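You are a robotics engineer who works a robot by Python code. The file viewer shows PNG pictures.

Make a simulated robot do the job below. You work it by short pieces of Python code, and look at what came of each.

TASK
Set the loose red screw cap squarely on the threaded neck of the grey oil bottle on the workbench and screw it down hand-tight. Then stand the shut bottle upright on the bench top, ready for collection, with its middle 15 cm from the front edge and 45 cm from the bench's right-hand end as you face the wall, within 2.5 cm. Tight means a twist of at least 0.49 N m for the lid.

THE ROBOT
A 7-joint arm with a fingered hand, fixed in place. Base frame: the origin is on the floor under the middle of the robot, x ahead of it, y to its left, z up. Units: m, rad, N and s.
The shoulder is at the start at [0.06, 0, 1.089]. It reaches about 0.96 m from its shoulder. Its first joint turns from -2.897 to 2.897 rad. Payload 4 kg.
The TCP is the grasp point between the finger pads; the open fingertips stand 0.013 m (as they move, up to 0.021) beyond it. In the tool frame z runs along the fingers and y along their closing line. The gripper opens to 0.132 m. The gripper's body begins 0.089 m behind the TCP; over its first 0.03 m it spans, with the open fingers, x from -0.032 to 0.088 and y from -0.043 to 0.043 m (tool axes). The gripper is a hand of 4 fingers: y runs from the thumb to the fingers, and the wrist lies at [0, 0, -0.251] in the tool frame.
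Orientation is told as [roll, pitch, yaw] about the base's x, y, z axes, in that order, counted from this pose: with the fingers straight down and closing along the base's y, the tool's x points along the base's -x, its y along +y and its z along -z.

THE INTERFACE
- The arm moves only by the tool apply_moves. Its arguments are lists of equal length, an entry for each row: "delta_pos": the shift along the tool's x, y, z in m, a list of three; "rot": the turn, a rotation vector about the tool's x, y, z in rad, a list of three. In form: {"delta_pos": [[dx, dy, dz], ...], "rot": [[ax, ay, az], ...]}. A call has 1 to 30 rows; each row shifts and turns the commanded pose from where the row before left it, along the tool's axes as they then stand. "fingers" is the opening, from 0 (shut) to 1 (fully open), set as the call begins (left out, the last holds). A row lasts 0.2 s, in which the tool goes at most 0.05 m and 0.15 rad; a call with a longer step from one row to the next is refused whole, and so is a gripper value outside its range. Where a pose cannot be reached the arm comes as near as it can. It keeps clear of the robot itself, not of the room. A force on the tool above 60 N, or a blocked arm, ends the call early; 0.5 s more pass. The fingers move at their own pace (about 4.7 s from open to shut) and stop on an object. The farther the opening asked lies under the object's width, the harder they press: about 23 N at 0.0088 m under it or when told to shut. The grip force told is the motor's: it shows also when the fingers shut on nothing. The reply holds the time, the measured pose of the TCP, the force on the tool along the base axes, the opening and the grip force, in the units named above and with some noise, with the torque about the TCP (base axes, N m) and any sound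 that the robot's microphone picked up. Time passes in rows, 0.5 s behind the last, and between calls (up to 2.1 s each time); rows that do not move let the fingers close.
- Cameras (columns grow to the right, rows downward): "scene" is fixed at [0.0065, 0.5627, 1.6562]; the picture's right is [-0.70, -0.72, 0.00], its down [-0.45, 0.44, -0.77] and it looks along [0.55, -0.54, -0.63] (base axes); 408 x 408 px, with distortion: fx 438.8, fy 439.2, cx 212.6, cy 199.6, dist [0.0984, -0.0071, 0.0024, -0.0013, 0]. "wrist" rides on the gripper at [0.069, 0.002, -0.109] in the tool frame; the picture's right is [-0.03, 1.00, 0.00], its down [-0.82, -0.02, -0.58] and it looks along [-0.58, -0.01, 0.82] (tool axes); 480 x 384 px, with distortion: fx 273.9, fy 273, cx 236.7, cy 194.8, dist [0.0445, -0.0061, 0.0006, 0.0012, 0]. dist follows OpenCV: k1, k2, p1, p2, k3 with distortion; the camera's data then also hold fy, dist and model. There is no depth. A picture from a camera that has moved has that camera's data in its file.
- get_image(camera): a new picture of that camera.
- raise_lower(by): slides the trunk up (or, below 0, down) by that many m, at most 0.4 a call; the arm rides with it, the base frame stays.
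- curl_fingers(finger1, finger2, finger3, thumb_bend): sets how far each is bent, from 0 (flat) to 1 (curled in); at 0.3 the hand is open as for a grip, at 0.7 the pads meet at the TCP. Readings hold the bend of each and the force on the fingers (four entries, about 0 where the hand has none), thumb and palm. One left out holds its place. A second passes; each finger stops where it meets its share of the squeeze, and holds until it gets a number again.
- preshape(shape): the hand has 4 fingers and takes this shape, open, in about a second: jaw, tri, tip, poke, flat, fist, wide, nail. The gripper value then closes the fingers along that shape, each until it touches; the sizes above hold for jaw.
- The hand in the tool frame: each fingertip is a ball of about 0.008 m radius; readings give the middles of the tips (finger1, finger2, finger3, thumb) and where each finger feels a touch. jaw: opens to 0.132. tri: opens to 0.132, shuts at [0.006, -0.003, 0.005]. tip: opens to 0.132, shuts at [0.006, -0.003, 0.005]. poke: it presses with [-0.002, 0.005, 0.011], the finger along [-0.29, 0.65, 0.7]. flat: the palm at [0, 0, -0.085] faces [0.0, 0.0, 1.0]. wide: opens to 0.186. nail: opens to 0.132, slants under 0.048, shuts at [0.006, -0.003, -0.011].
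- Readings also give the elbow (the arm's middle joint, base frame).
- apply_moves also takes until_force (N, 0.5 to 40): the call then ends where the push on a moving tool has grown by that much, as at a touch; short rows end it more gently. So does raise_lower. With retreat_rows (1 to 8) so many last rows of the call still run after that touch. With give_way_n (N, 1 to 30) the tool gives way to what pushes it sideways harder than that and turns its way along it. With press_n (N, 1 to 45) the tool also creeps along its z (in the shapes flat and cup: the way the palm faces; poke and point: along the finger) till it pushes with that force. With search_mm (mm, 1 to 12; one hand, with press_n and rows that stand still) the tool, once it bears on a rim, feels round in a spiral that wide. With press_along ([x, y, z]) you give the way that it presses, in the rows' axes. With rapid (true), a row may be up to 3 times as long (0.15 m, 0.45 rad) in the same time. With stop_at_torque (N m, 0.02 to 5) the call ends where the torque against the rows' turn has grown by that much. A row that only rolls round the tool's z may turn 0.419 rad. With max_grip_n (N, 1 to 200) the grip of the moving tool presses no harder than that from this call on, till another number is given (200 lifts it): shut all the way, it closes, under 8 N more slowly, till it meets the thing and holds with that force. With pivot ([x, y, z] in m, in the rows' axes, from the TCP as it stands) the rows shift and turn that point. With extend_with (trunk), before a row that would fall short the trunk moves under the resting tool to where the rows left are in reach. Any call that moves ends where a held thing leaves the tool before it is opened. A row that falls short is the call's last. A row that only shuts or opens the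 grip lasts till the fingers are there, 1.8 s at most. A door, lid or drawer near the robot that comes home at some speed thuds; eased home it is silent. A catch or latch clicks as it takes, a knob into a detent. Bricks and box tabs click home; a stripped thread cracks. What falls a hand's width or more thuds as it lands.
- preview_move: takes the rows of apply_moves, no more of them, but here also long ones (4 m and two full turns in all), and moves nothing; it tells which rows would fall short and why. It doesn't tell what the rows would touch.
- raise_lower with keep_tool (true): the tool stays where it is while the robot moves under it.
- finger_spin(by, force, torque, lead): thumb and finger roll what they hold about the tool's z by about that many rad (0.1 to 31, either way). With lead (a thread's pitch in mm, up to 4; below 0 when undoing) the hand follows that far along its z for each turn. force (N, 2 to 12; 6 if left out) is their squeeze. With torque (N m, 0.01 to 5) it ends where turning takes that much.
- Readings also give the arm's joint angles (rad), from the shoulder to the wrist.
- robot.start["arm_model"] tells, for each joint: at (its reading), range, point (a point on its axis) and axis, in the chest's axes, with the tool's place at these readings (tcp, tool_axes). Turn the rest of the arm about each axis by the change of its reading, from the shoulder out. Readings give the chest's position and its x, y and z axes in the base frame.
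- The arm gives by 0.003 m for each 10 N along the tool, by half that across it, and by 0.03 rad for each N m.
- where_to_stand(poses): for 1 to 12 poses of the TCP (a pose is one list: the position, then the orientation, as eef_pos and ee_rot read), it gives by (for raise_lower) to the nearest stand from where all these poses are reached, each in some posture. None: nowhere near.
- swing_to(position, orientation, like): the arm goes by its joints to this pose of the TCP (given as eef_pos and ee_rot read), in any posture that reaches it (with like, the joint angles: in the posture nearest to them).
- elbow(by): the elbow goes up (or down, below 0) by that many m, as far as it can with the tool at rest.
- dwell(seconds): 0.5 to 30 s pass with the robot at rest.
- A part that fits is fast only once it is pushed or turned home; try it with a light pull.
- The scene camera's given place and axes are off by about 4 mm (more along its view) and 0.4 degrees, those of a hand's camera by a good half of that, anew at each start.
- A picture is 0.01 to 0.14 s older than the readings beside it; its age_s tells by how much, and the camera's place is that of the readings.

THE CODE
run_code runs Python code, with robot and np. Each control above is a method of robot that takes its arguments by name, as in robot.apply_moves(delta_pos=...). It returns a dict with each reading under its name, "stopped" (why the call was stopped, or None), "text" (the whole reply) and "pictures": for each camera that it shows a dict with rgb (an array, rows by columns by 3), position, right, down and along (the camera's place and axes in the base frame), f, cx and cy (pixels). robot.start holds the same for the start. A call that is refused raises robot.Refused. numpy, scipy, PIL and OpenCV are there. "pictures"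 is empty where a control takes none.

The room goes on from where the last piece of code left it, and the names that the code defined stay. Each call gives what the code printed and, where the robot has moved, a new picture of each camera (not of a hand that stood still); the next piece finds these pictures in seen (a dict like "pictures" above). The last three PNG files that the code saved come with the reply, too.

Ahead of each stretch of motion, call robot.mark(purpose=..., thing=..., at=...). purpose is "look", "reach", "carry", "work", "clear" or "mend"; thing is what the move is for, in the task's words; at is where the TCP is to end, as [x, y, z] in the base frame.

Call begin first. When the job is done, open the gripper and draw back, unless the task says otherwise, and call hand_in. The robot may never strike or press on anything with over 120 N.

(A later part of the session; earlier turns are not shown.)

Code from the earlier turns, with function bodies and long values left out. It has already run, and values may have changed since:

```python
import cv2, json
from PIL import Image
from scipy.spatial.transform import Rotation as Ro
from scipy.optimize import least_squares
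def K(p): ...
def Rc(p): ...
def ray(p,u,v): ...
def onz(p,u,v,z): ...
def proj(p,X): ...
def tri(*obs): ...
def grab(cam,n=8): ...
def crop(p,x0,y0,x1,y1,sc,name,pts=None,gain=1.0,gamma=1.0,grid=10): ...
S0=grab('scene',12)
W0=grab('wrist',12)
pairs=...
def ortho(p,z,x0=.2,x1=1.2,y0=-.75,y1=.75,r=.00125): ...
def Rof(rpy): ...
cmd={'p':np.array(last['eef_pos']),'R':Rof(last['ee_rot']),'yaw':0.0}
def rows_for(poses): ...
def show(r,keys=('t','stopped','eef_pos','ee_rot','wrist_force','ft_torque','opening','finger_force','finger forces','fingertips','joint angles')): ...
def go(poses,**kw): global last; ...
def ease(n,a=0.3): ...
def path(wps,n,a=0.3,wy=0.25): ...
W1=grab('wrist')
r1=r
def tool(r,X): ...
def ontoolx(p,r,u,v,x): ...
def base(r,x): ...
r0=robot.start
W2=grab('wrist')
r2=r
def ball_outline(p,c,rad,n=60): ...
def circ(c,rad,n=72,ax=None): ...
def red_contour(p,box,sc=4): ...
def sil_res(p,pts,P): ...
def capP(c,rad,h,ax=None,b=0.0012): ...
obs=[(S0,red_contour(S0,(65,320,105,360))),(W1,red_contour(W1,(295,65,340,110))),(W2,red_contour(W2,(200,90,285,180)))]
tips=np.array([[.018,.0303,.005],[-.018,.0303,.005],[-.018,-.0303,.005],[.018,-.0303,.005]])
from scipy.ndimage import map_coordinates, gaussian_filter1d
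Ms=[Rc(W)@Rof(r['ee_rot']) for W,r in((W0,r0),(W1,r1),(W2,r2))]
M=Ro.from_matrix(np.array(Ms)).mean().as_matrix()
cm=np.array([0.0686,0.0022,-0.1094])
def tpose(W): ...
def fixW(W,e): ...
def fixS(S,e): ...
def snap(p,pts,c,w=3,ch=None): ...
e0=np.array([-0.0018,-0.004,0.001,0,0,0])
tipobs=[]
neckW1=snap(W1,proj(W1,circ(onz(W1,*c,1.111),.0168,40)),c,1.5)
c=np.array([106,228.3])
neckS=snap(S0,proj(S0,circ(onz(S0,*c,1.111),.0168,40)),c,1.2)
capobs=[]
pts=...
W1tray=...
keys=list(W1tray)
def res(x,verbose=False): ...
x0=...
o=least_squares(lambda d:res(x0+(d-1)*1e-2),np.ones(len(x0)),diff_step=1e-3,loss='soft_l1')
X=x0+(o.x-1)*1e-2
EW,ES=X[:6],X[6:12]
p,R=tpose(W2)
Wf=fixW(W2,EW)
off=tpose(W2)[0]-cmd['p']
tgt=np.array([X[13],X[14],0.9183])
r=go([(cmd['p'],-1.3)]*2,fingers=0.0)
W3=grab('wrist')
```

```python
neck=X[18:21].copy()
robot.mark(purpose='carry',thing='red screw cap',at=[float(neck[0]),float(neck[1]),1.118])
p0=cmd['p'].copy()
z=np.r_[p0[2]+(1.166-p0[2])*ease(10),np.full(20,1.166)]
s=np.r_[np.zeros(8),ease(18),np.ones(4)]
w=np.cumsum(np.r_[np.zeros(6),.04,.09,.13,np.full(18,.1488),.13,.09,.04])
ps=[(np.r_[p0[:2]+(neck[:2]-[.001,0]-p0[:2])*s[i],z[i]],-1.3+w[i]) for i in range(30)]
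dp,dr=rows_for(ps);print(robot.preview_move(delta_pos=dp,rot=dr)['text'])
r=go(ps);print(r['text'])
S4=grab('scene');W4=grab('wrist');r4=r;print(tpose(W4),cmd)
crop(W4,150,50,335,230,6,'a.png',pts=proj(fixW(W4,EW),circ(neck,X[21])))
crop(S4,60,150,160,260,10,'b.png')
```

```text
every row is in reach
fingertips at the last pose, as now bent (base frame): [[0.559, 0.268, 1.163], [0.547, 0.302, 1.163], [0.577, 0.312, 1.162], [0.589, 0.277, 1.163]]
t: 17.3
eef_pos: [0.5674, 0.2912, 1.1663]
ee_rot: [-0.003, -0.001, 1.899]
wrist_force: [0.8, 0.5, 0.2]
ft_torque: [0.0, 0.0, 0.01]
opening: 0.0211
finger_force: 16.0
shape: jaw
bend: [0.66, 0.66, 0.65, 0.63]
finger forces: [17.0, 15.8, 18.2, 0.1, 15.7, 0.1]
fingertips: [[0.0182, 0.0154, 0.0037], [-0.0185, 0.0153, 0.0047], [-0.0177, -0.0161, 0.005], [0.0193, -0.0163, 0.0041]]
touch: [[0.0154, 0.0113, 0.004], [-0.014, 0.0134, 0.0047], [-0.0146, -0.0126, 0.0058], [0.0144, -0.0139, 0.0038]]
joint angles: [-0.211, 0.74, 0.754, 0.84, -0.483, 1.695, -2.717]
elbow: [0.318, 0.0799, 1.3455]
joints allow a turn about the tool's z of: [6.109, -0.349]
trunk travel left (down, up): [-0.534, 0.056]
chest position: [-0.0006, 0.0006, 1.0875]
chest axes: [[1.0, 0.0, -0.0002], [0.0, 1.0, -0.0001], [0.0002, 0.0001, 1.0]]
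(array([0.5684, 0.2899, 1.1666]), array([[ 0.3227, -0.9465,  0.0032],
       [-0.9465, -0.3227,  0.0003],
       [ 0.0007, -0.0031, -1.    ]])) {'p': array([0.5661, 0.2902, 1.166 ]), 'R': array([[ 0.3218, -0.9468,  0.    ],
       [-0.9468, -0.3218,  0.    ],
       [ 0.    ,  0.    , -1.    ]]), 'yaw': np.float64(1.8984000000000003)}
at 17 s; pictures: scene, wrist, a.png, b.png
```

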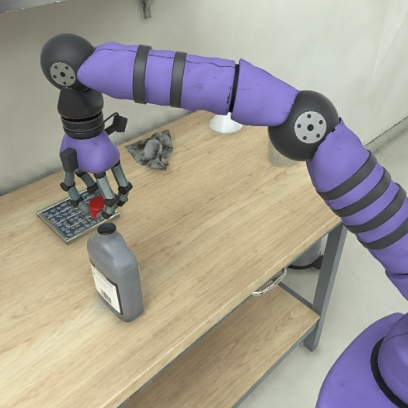

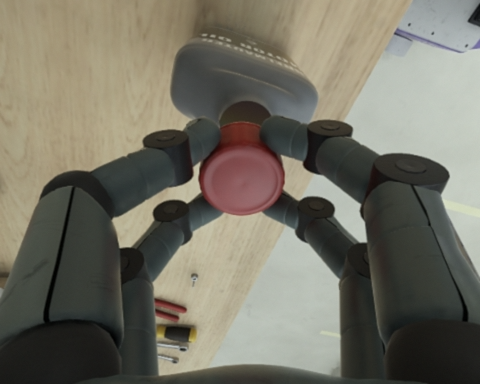

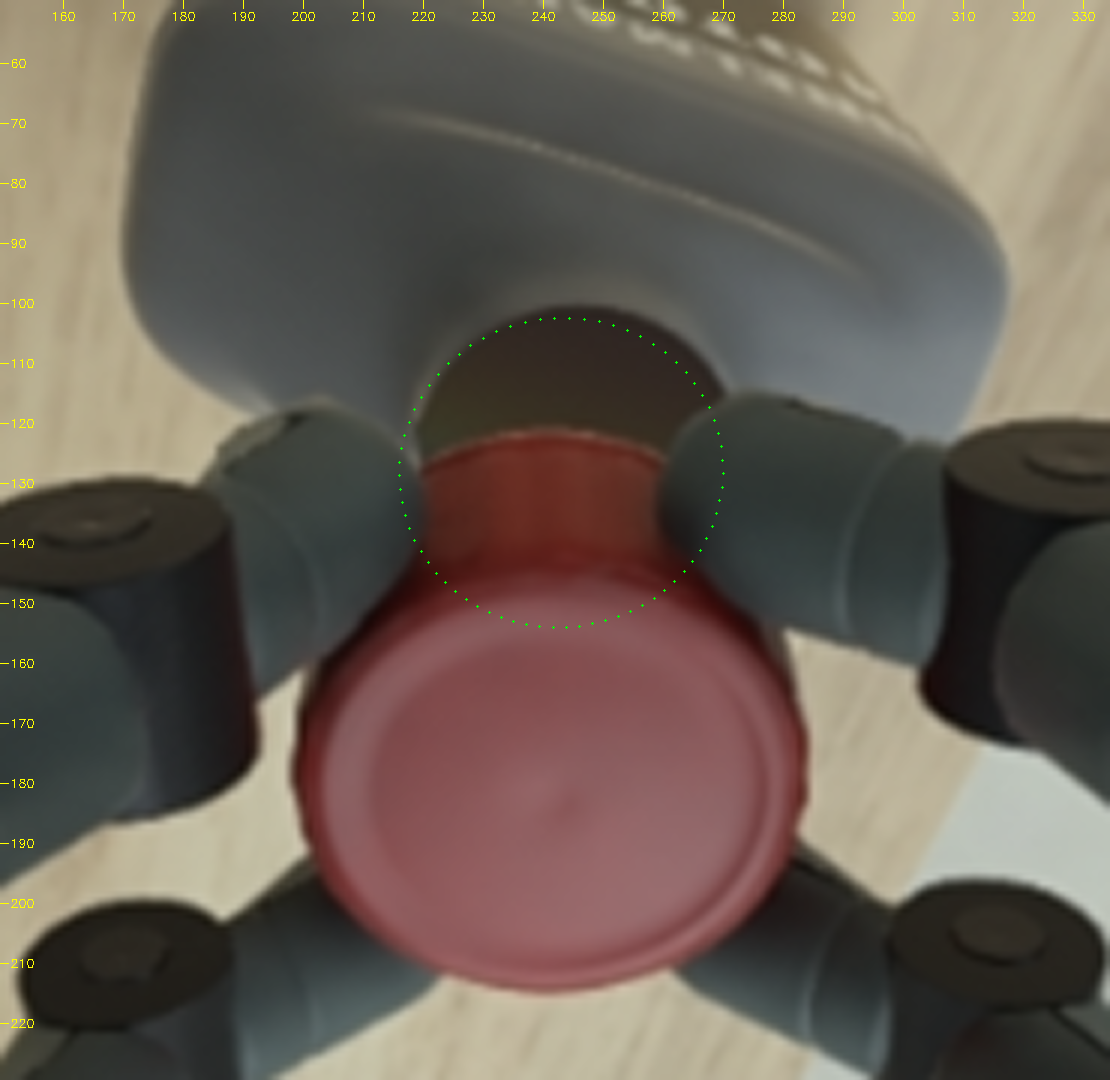

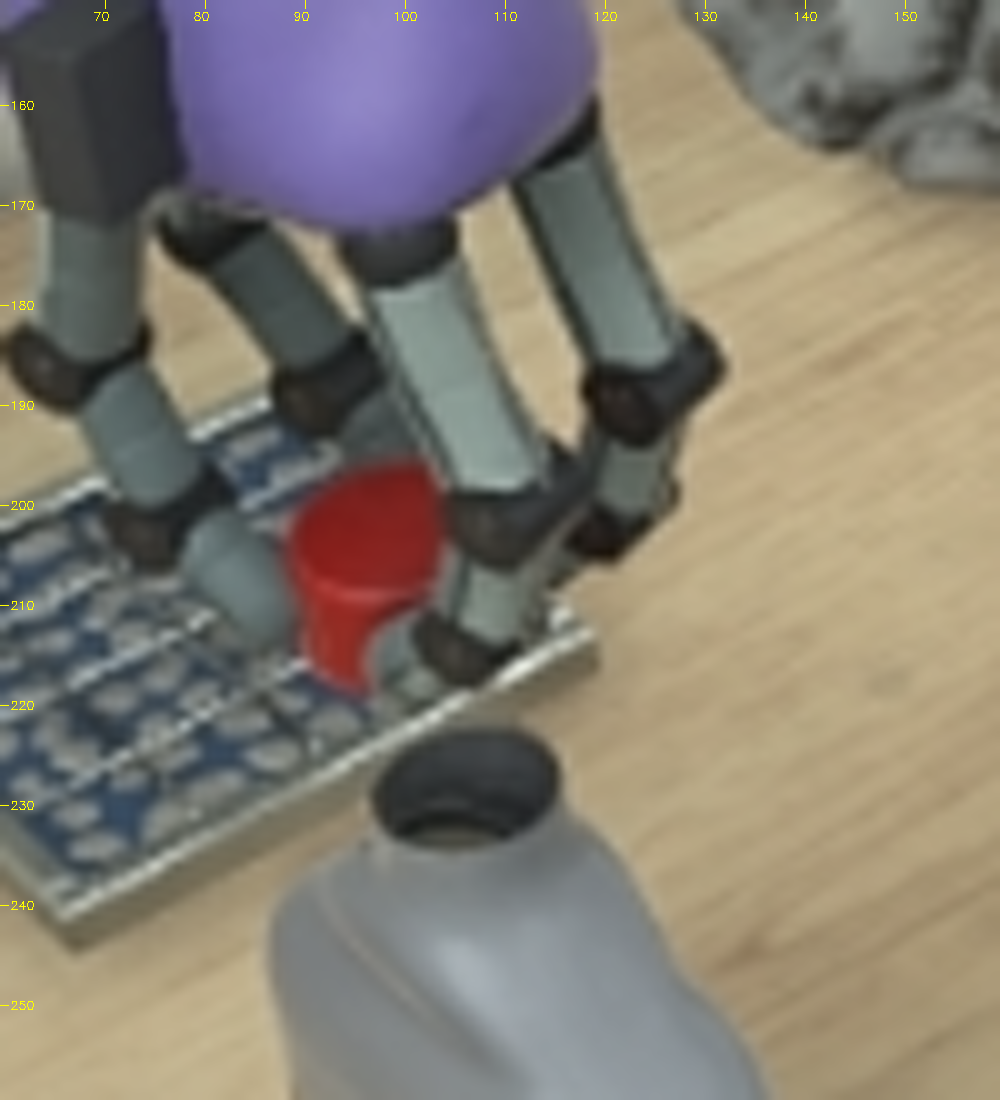

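```python
Wf=fixW(W4,EW);p4,R4=tpose(W4)
q=proj(Wf,circ(neck,X[21],60))+[2.7,-2];c=q.mean(0);q=q[(q[:,1]<119)&((q[:,0]<268.5))]
neckW4=snap(W4,q,c,2)
capT0=np.array([0.0005,-0.0005,-0.006])
P=proj(Wf,circ(p4+R4@capT0,.019,72));cc=P.mean(0)
k=((P[:,1]>175)&(P[:,1]<190))|((P[:,1]>205)&(abs(P[:,0]-242)<17))
e1=snap(W4,P[k],cc,3,ch=[0,1,0])
P=proj(Wf,circ(p4+R4@(capT0+[0,0,.023]),.019,72));cc=P.mean(0);k=(P[:,1]<135)&(abs(P[:,0]-240)<18)
e2=snap(W4,P[k],cc,3,ch=[1,0,0])
capW4=np.r_[e1,e2]
capS4=np.array([[101,195.6],[97,196.1],[93,198],[89.8,200.6],[88.2,204],[90.2,215.5],[92.5,217.7],[95,218.8]])
def res2(x,verbose=False):
    a=res(x[:40],verbose);Wf=fixW(W4,x[:6]);cp=capP(p4+R4@x[40:43],x[16],x[17])
    b=[sil_res(Wf,neckW4,circ(x[18:21],x[21]))/1.,sil_res(Wf,capW4,cp)/1.,sil_res(fixS(S4,x[6:12]),capS4,cp)/1.,[(x[42]-(tpose(W3)[0][2]-x[15]))/.0007]]
    if verbose:print([np.sqrt(np.mean(np.square(v))) for v in b])
    return np.concatenate([a]+b)
x0=np.r_[X,capT0]
o=least_squares(lambda d:res2(x0+(d-1)*1e-2),np.ones(len(x0)),diff_step=1e-3,loss='soft_l1');X2=x0+(o.x-1)*1e-2;res2(X2,True)
print('EW',X2[:6],'ES',X2[6:12],'cap',X2[13:18],'neck',X2[18:22],'cap in tool',X2[40:],'cap base',p4+R4@X2[40:])
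Wf=fixW(W4,X2[:6])
o=least_squares(lambda x:sil_res(Wf,neckW4,circ([x[0],x[1],X2[20]],X2[21])),X2[18:20],diff_step=1e-5);print('neck by W4 only',o.x)
crop(W4,150,50,335,230,6,'a.png',pts=np.r_[proj(Wf,circ(X2[18:21],X2[21])),proj(Wf,capP(p4+R4@X2[40:43],X2[16],X2[17]))])
Sf=fixS(S4,X2[6:12])
crop(S4,70,185,140,260,14,'b.png',pts=np.r_[proj(Sf,circ(X2[18:21],X2[21])),proj(Sf,circ(X2[18:21]-[0,0,.01],X2[21])),proj(Sf,capP(p4+R4@X2[40:43],X2[16],X2[17]))])
```

```text
prior 0.9942009029778685
tips 0.3083103366398733
cap 0.2991123247742755
neck 0.28505671336733834
tray 0.6286323811610555
[np.float64(0.25904898652974373), np.float64(0.2956576336091532), np.float64(0.43166818604571244), np.float64(0.8922215747246219)]
EW [-0.0035 -0.0026  0.0024 -0.0028  0.0061 -0.0042] ES [ 0.0052 -0.0017  0.0067  0.0044 -0.0017  0.0054] cap [0.5303 0.3906 0.9217 0.019  0.0253] neck [0.5662 0.2888 1.1097 0.0171] cap in tool [-0.0002 -0.0007 -0.0053] cap base [0.569  0.2903 1.1718]
neck by W4 only [0.5661 0.2887]
at 17 s; pictures: a.png, b.png
```

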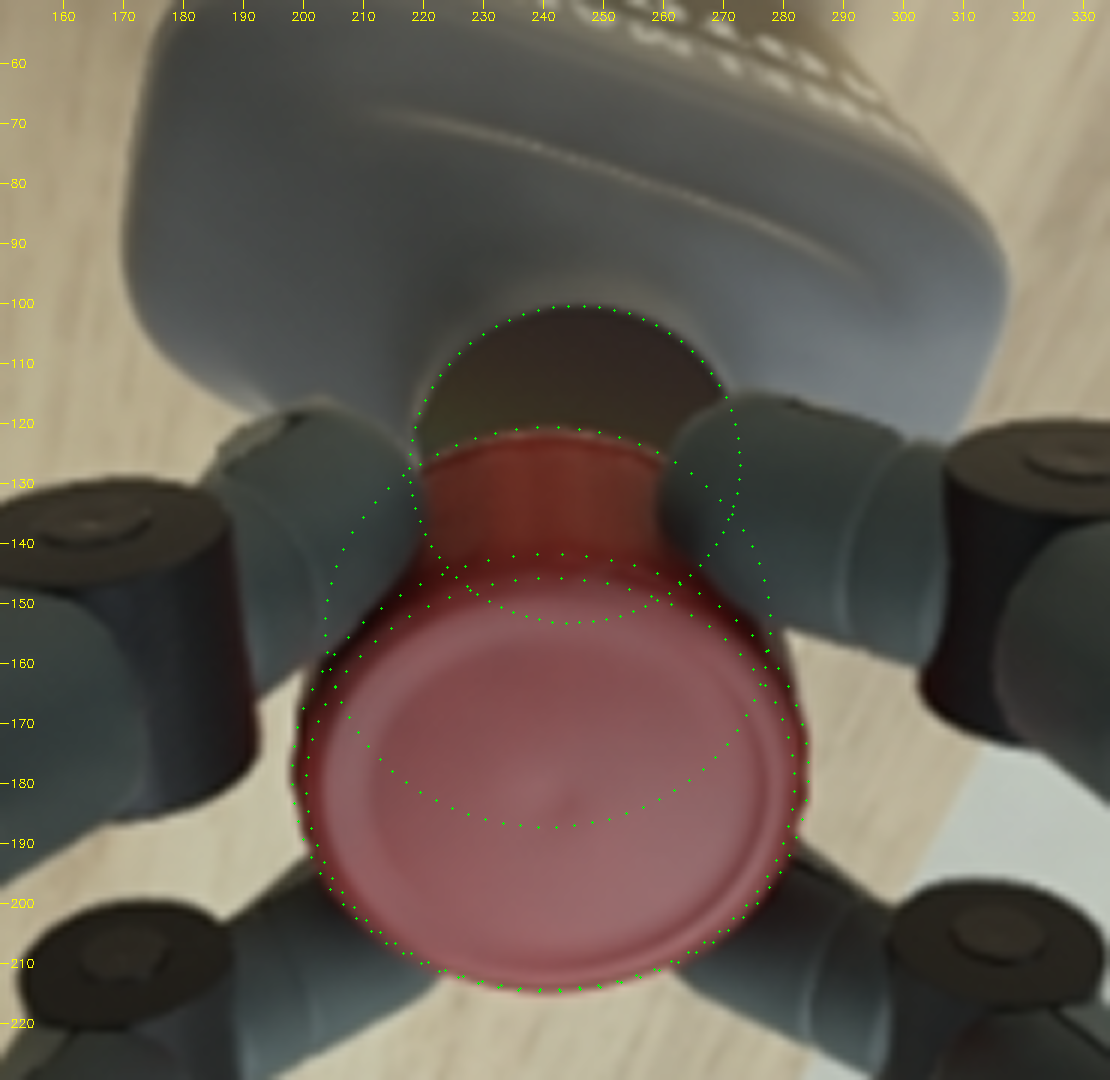

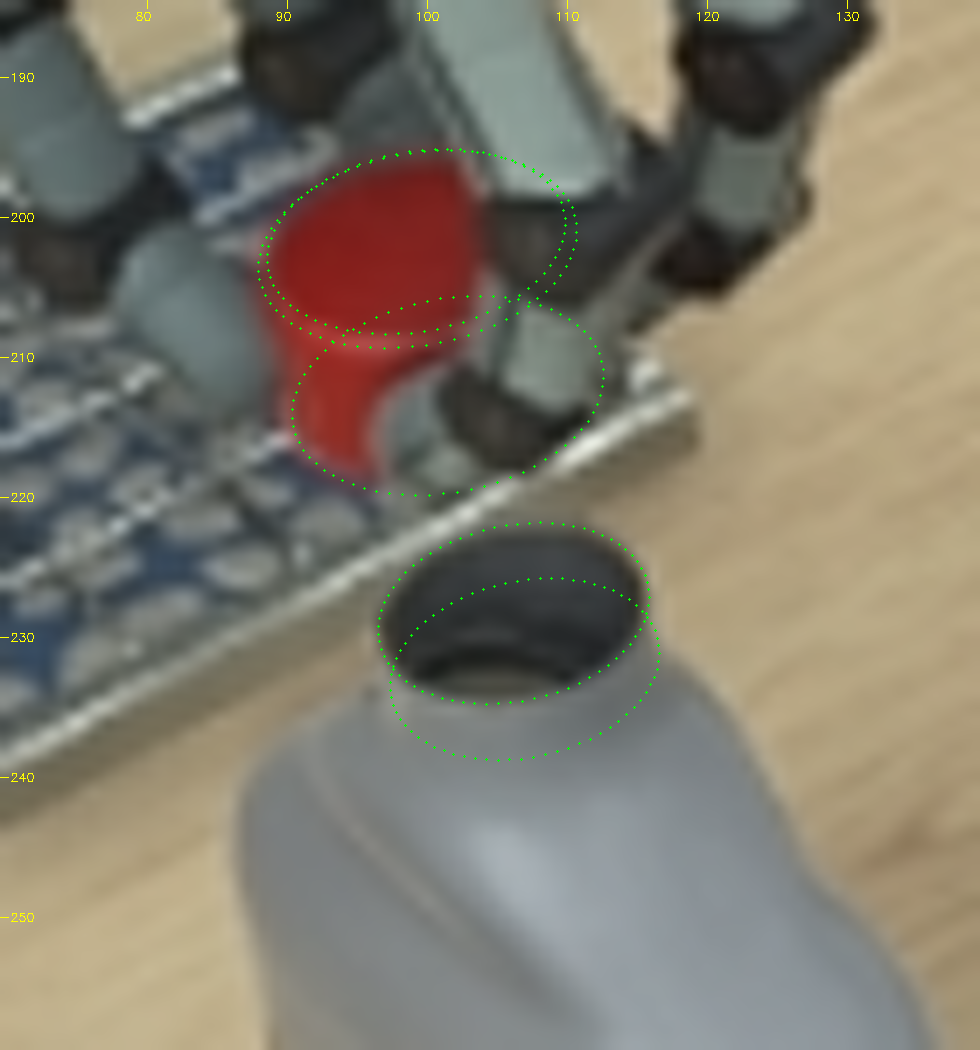

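```python
EW,ES=X2[:6],X2[6:12];neck=X2[18:21].copy();capT=X2[40:43].copy()
d=neck[:2]-(p4+R4@(capT+[0,0,.024]))[:2]
r=go(path([[cmd['p'][0]+d[0],cmd['p'][1]+d[1],1.143,cmd['yaw']]],4));show(r)
S5=grab('scene');W5=grab('wrist');r5=r;p5,R5=tpose(W5);print(p5,'cap bottom',p5+R5@(capT+[0,0,.024]),'neck',neck)
Wf=fixW(W5,EW);Sf=fixS(S5,ES)
crop(W5,190,90,300,180,10,'a.png',pts=np.r_[proj(Wf,circ(neck,X2[21])),proj(Wf,circ(p5+R5@(capT+[0,0,X2[17]]),X2[16]))],gain=1.6)
crop(S5,70,185,140,260,14,'b.png',pts=np.r_[proj(Sf,circ(neck,X2[21])),proj(Sf,capP(p5+R5@capT,X2[16],X2[17]))])
```

```text
t 18.6
stopped None
eef_pos [0.5658, 0.2868, 1.1421]
ee_rot [-0.003, -0.001, 1.897]
wrist_force [0.5, -0.2, -0.9]
ft_torque [0.0, -0.04, 0.03]
opening 0.0211
finger_force 16.6
finger forces [17.0, 15.8, 18.1, 0.1, 15.7, 0.0]
fingertips [[0.0182, 0.0154, 0.0037], [-0.0185, 0.0153, 0.0047], [-0.0177, -0.0161, 0.005], [0.0193, -0.0163, 0.0041]]
joint angles [-0.169, 0.719, 0.759, 0.962, -0.469, 1.606, -2.698]
[0.5659 0.2872 1.1426] cap bottom [0.5665 0.2877 1.1238] neck [0.5662 0.2888 1.1097]
at 19 s; pictures: scene, wrist, a.png, b.png
```

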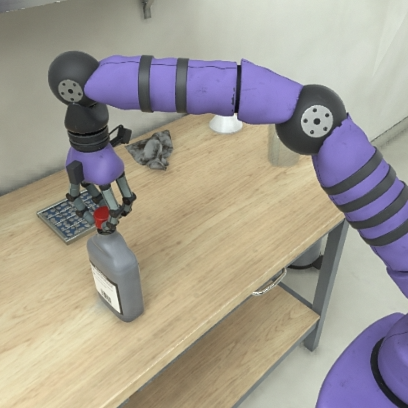

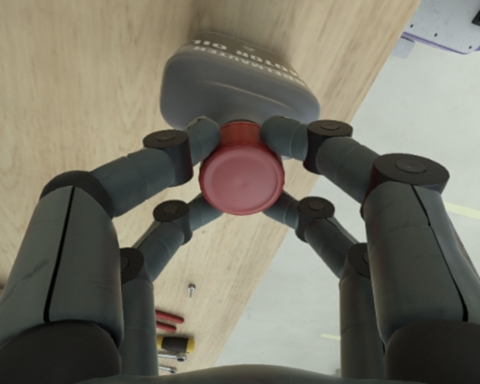

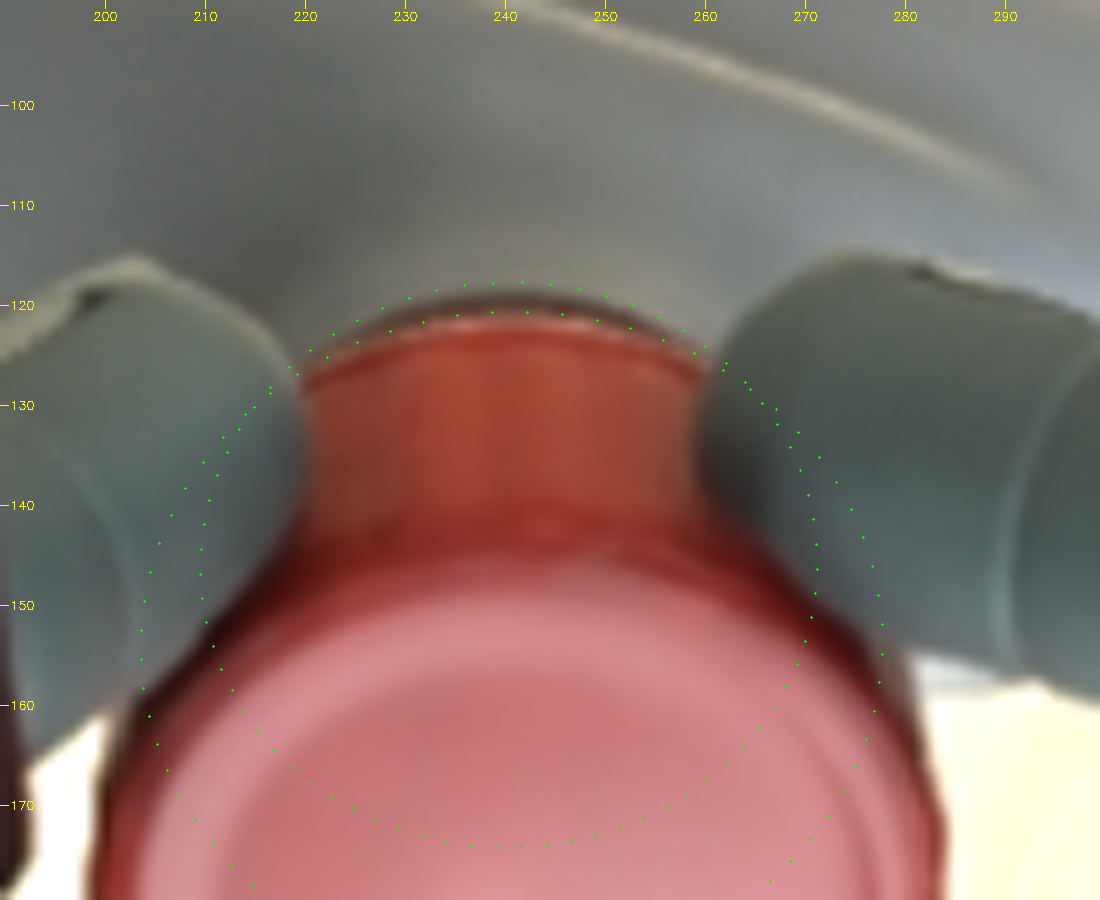

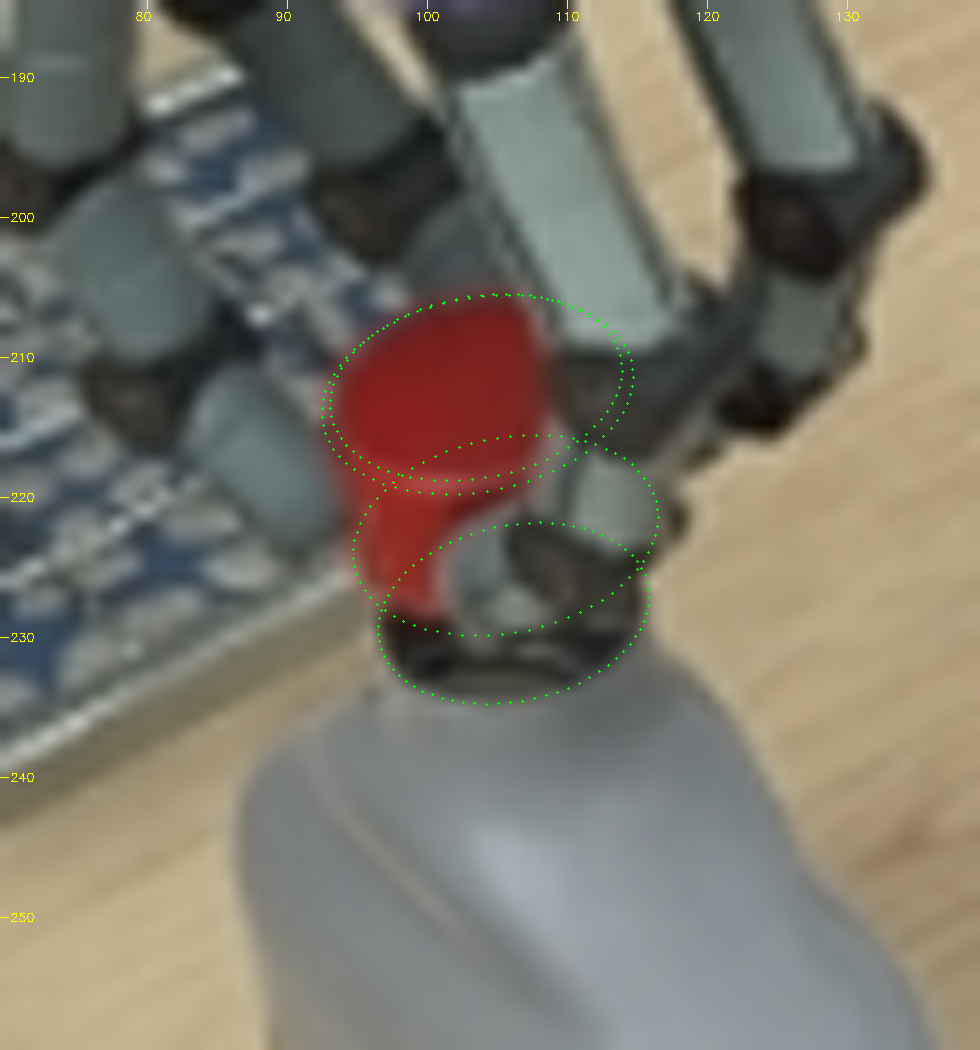

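```python
p0=cmd['p']+[-0.0002,0.0012,0]
zs=np.r_[1.138,1.134,np.arange(1.132,1.103,-.002)]
r=go([(np.r_[p0[:2],z],cmd['yaw']) for z in zs],until_force=4);print(r['text'])
S6=grab('scene');W6=grab('wrist');r6=r;p6,R6=tpose(W6);print(p6,'cap bottom',p6+R6@(capT+[0,0,.024]),'neck',neck)
Wf=fixW(W6,EW);Sf=fixS(S6,ES)
crop(W6,150,50,335,230,6,'a.png',pts=proj(Wf,capP(p6+R6@capT,X2[16],X2[17])),gain=1.2)
crop(S6,70,185,140,260,14,'b.png',pts=np.r_[proj(Sf,circ(neck,X2[21]))])
```

```text
t: 21.0
eef_pos: [0.5648, 0.2898, 1.1228]
ee_rot: [-0.001, -0.001, 1.897]
wrist_force: [0.7, -0.5, 2.2]
ft_torque: [-0.01, 0.01, 0.01]
opening: 0.021
finger_force: 20.8
shape: jaw
bend: [0.66, 0.66, 0.66, 0.63]
finger forces: [22.7, 19.1, 22.6, 0.0, 18.8, 0.0]
fingertips: [[0.0182, 0.0154, 0.0037], [-0.0177, 0.0148, 0.0038], [-0.0176, -0.0162, 0.0038], [0.0197, -0.0167, 0.0041]]
touch: [[0.0154, 0.0125, 0.005], [-0.0141, 0.013, 0.0048], [-0.0146, -0.0125, 0.0042], [0.0148, -0.014, 0.0037]]
joint angles: [-0.159, 0.723, 0.757, 1.019, -0.471, 1.55, -2.684]
elbow: [0.315, 0.0675, 1.3469]
joints allow a turn about the tool's z of: [6.109, -0.349]
trunk travel left (down, up): [-0.533, 0.057]
chest position: [-0.0006, 0.0005, 1.0875]
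chest axes: [[1.0, 0.0, -0.0002], [0.0, 1.0, 0.0], [0.0002, 0.0, 1.0]]
stopped in row 10: the force on the tool changed by as much as was asked; the commanded pose now lies on the row's line, as far along as the tool got
[0.5656 0.2898 1.1223] cap bottom [0.5663 0.2903 1.1036] neck [0.5662 0.2888 1.1097]
at 21 s; pictures: scene, wrist, a.png, b.png
```

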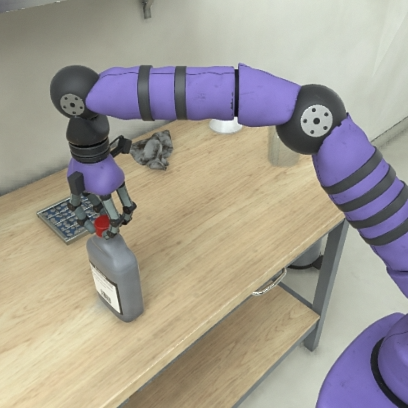

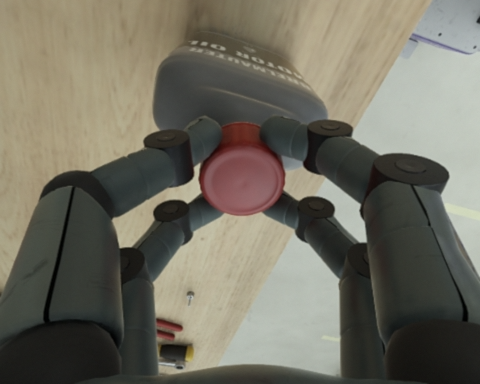

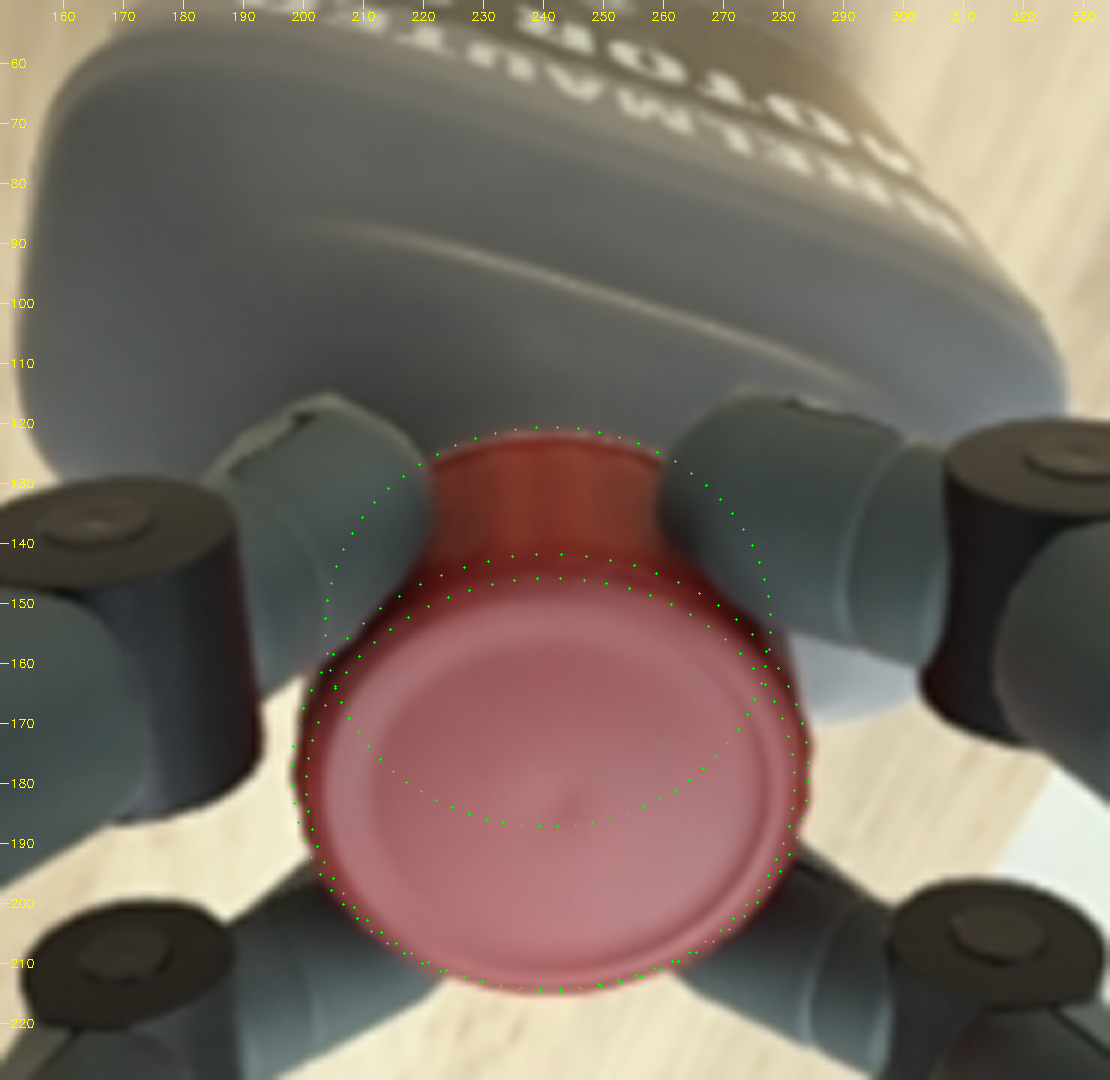

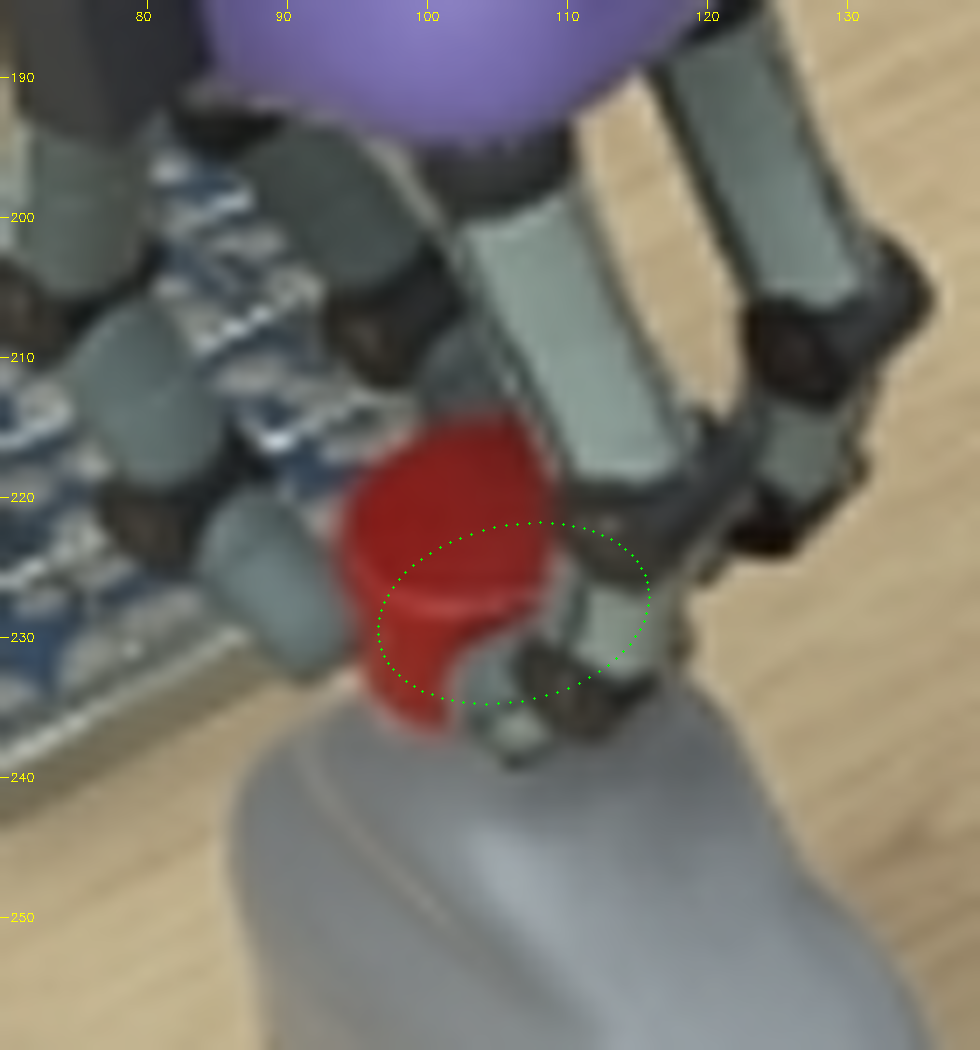

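```python
robot.mark(purpose='work',thing='red screw cap',at=[0.5656,0.2895,1.119])
rots=[.1]+[.2]*21+[.1]
r=robot.apply_moves(delta_pos=[[0,0,0]]*len(rots),rot=[[0,0,a] for a in rots],press_n=10,stop_at_torque=0.2);print(r['text'])
S7=grab('scene');W7=grab('wrist');r7=r;p7,R7=tpose(W7);print(p7)
def views(S,W):
    p,R=tpose(W)
    crop(W,130,20,355,250,5,'a.png',pts=proj(fixW(W,EW),capP(p+R@capT,X2[16],X2[17])),gain=1.2)
    crop(S,60,185,160,330,6,'b1.png');crop(S0,60,185,160,330,6,'b2.png')
    Image.fromarray(np.hstack([np.array(Image.open('b2.png')),np.array(Image.open('b1.png'))])).save('b.png')
    import os;os.remove('b1.png');os.remove('b2.png')
views(S7,W7)
```

```text
t: 26.1
eef_pos: [0.5641, 0.2894, 1.1211]
ee_rot: [0.0, 0.002, -2.498]
wrist_force: [-0.4, -1.3, 10.7]
ft_torque: [-0.13, 0.05, 0.09]
opening: 0.0214
finger_force: 22.5
shape: jaw
bend: [0.66, 0.66, 0.66, 0.63]
finger forces: [26.8, 25.3, 30.3, 0.0, 22.9, 0.0]
fingertips: [[0.0182, 0.0154, 0.0037], [-0.0177, 0.0148, 0.0038], [-0.0176, -0.0162, 0.0038], [0.0197, -0.0167, 0.0041]]
touch: [[0.0148, 0.0126, 0.0055], [-0.0142, 0.013, 0.0065], [-0.0149, -0.0126, 0.0054], [0.015, -0.0136, 0.0045]]
joint angles: [-0.586, 0.635, -0.126, 1.03, 0.075, 1.478, 1.403]
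elbow: [0.2715, 0.135, 1.3643]
joints allow a turn about the tool's z of: [1.745, -4.887]
trunk travel left (down, up): [-0.533, 0.057]
chest position: [-0.0002, -0.0003, 1.088]
chest axes: [[1.0, 0.0, 0.0006], [0.0, 1.0, 0.0002], [-0.0006, -0.0002, 1.0]]
[0.5656 0.2902 1.1196]
at 26 s; pictures: scene, wrist, a.png, b.png
```

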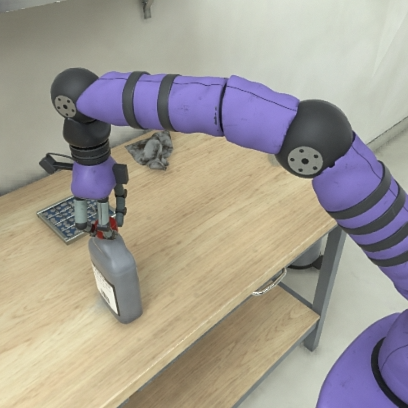

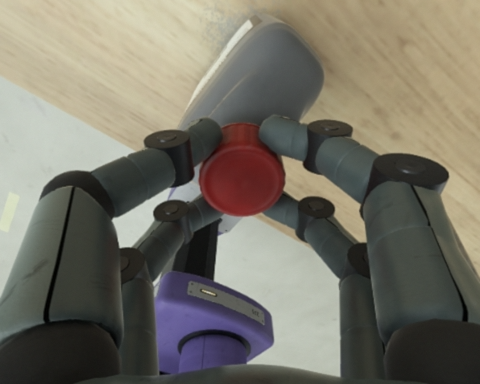

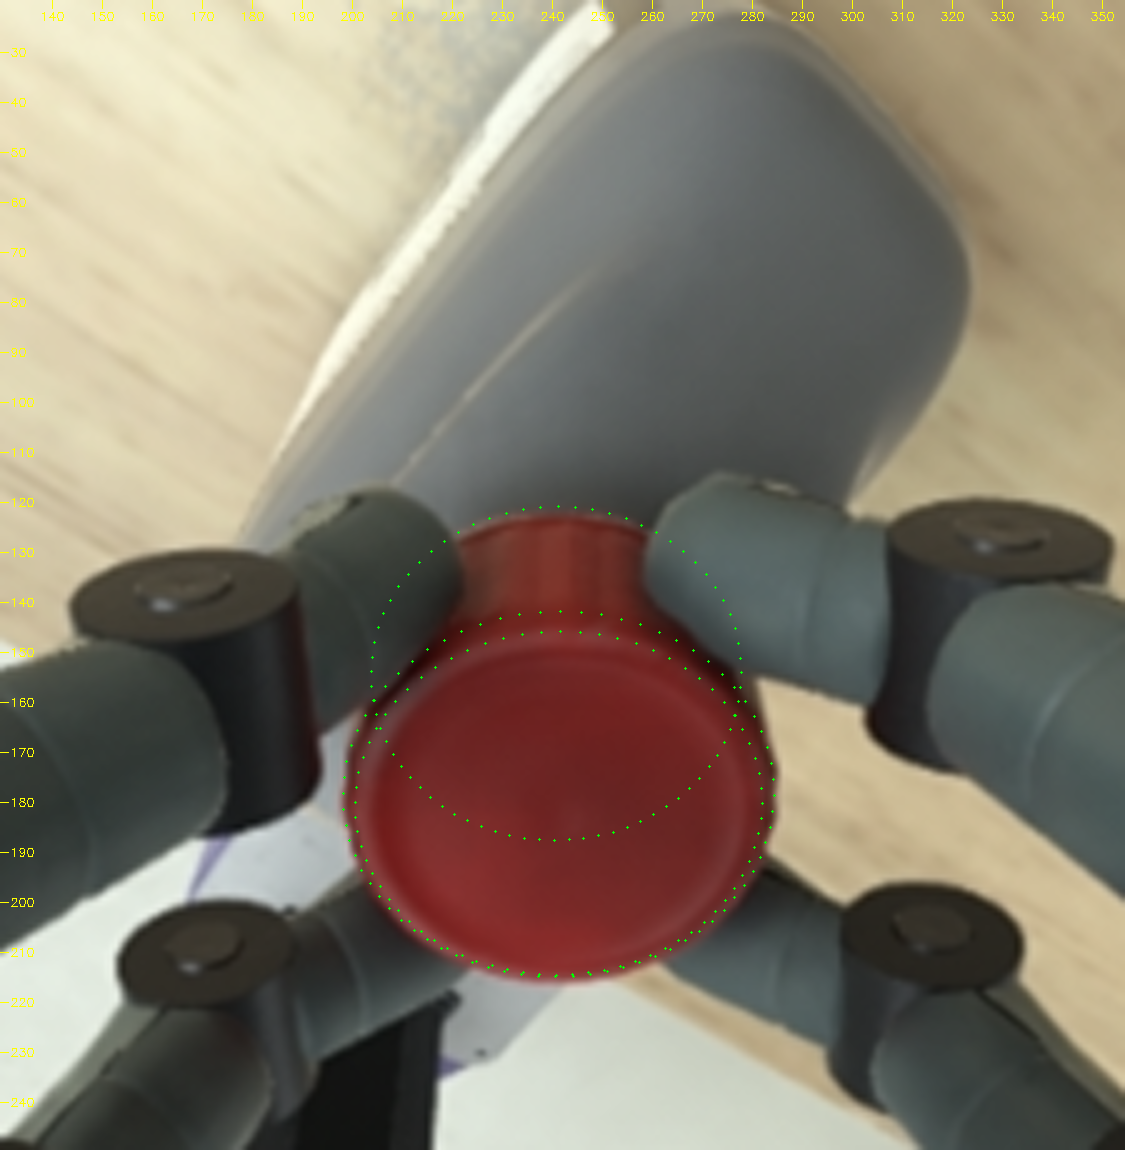

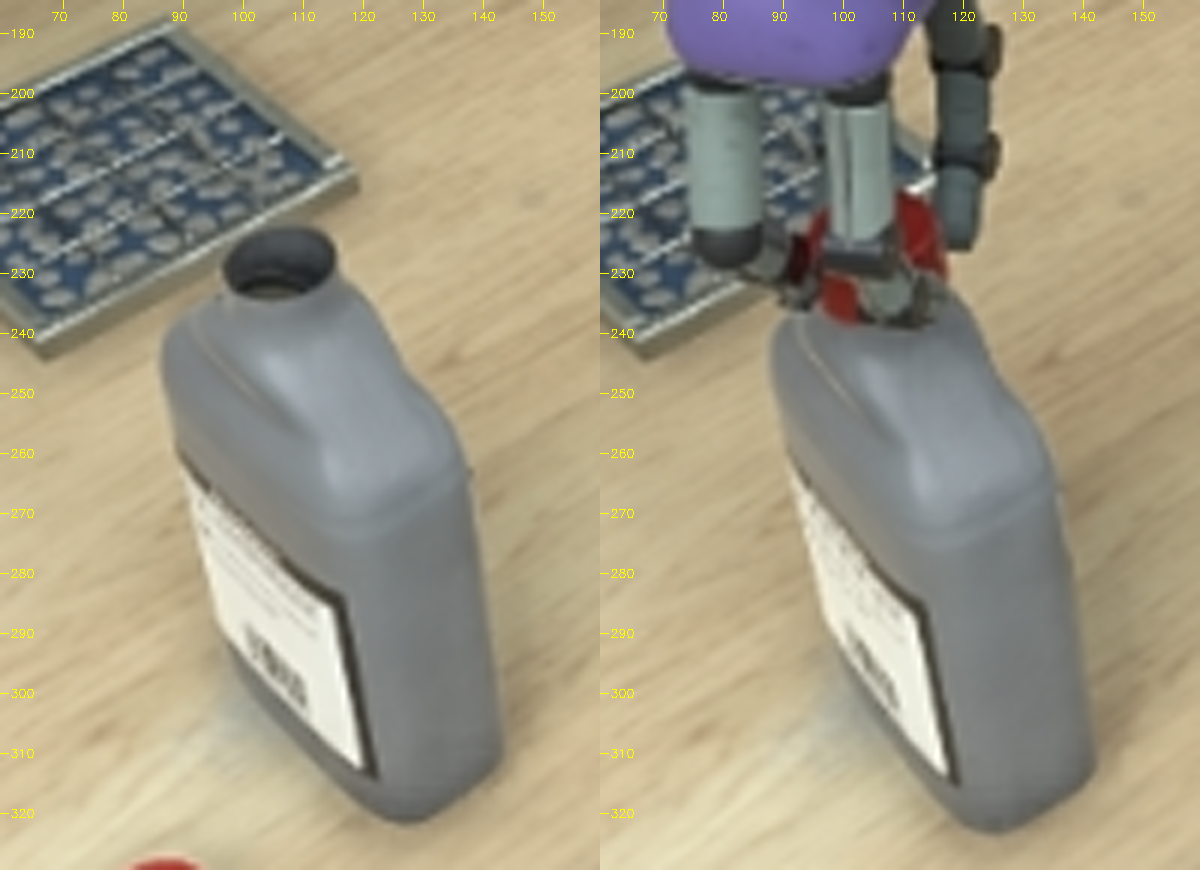

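```python
rots=[0,0]+[.05]*12
r=robot.apply_moves(delta_pos=[[0,0,0]]*len(rots),rot=[[0,0,a] for a in rots],press_n=28,stop_at_torque=0.4);print(r['text'])
S8=grab('scene');W8=grab('wrist');r8=r;print(tpose(W8)[0])
views(S8,W8)
```

```text
t: 31.7
eef_pos: [0.5635, 0.2907, 1.1197]
ee_rot: [-0.001, 0.009, -3.086]
wrist_force: [0.1, -1.3, 27.6]
ft_torque: [-0.1, 0.09, 0.41]
opening: 0.0223
finger_force: 23.3
shape: jaw
bend: [0.67, 0.67, 0.66, 0.63]
finger forces: [39.7, 24.4, 36.0, 0.0, 17.4, 0.0]
fingertips: [[0.0182, 0.0154, 0.0037], [-0.0177, 0.0148, 0.0038], [-0.0176, -0.0162, 0.0038], [0.0194, -0.0164, 0.0036]]
touch: [[0.0151, 0.0115, 0.007], [-0.0138, 0.0119, 0.0073], [-0.0139, -0.0133, 0.0067], [0.0155, -0.0121, 0.0027]]
joint angles: [-0.649, 0.641, -0.244, 1.038, 0.145, 1.47, 1.953]
elbow: [0.265, 0.1427, 1.3635]
joints allow a turn about the tool's z of: [1.222, -5.411]
trunk travel left (down, up): [-0.533, 0.057]
chest position: [-0.0028, -0.0005, 1.0885]
chest axes: [[1.0, 0.0, 0.0014], [0.0, 1.0, 0.0008], [-0.0014, -0.0008, 1.0]]
[0.5664 0.2912 1.1183]
at 32 s; pictures: scene, wrist, a.png, b.png
```

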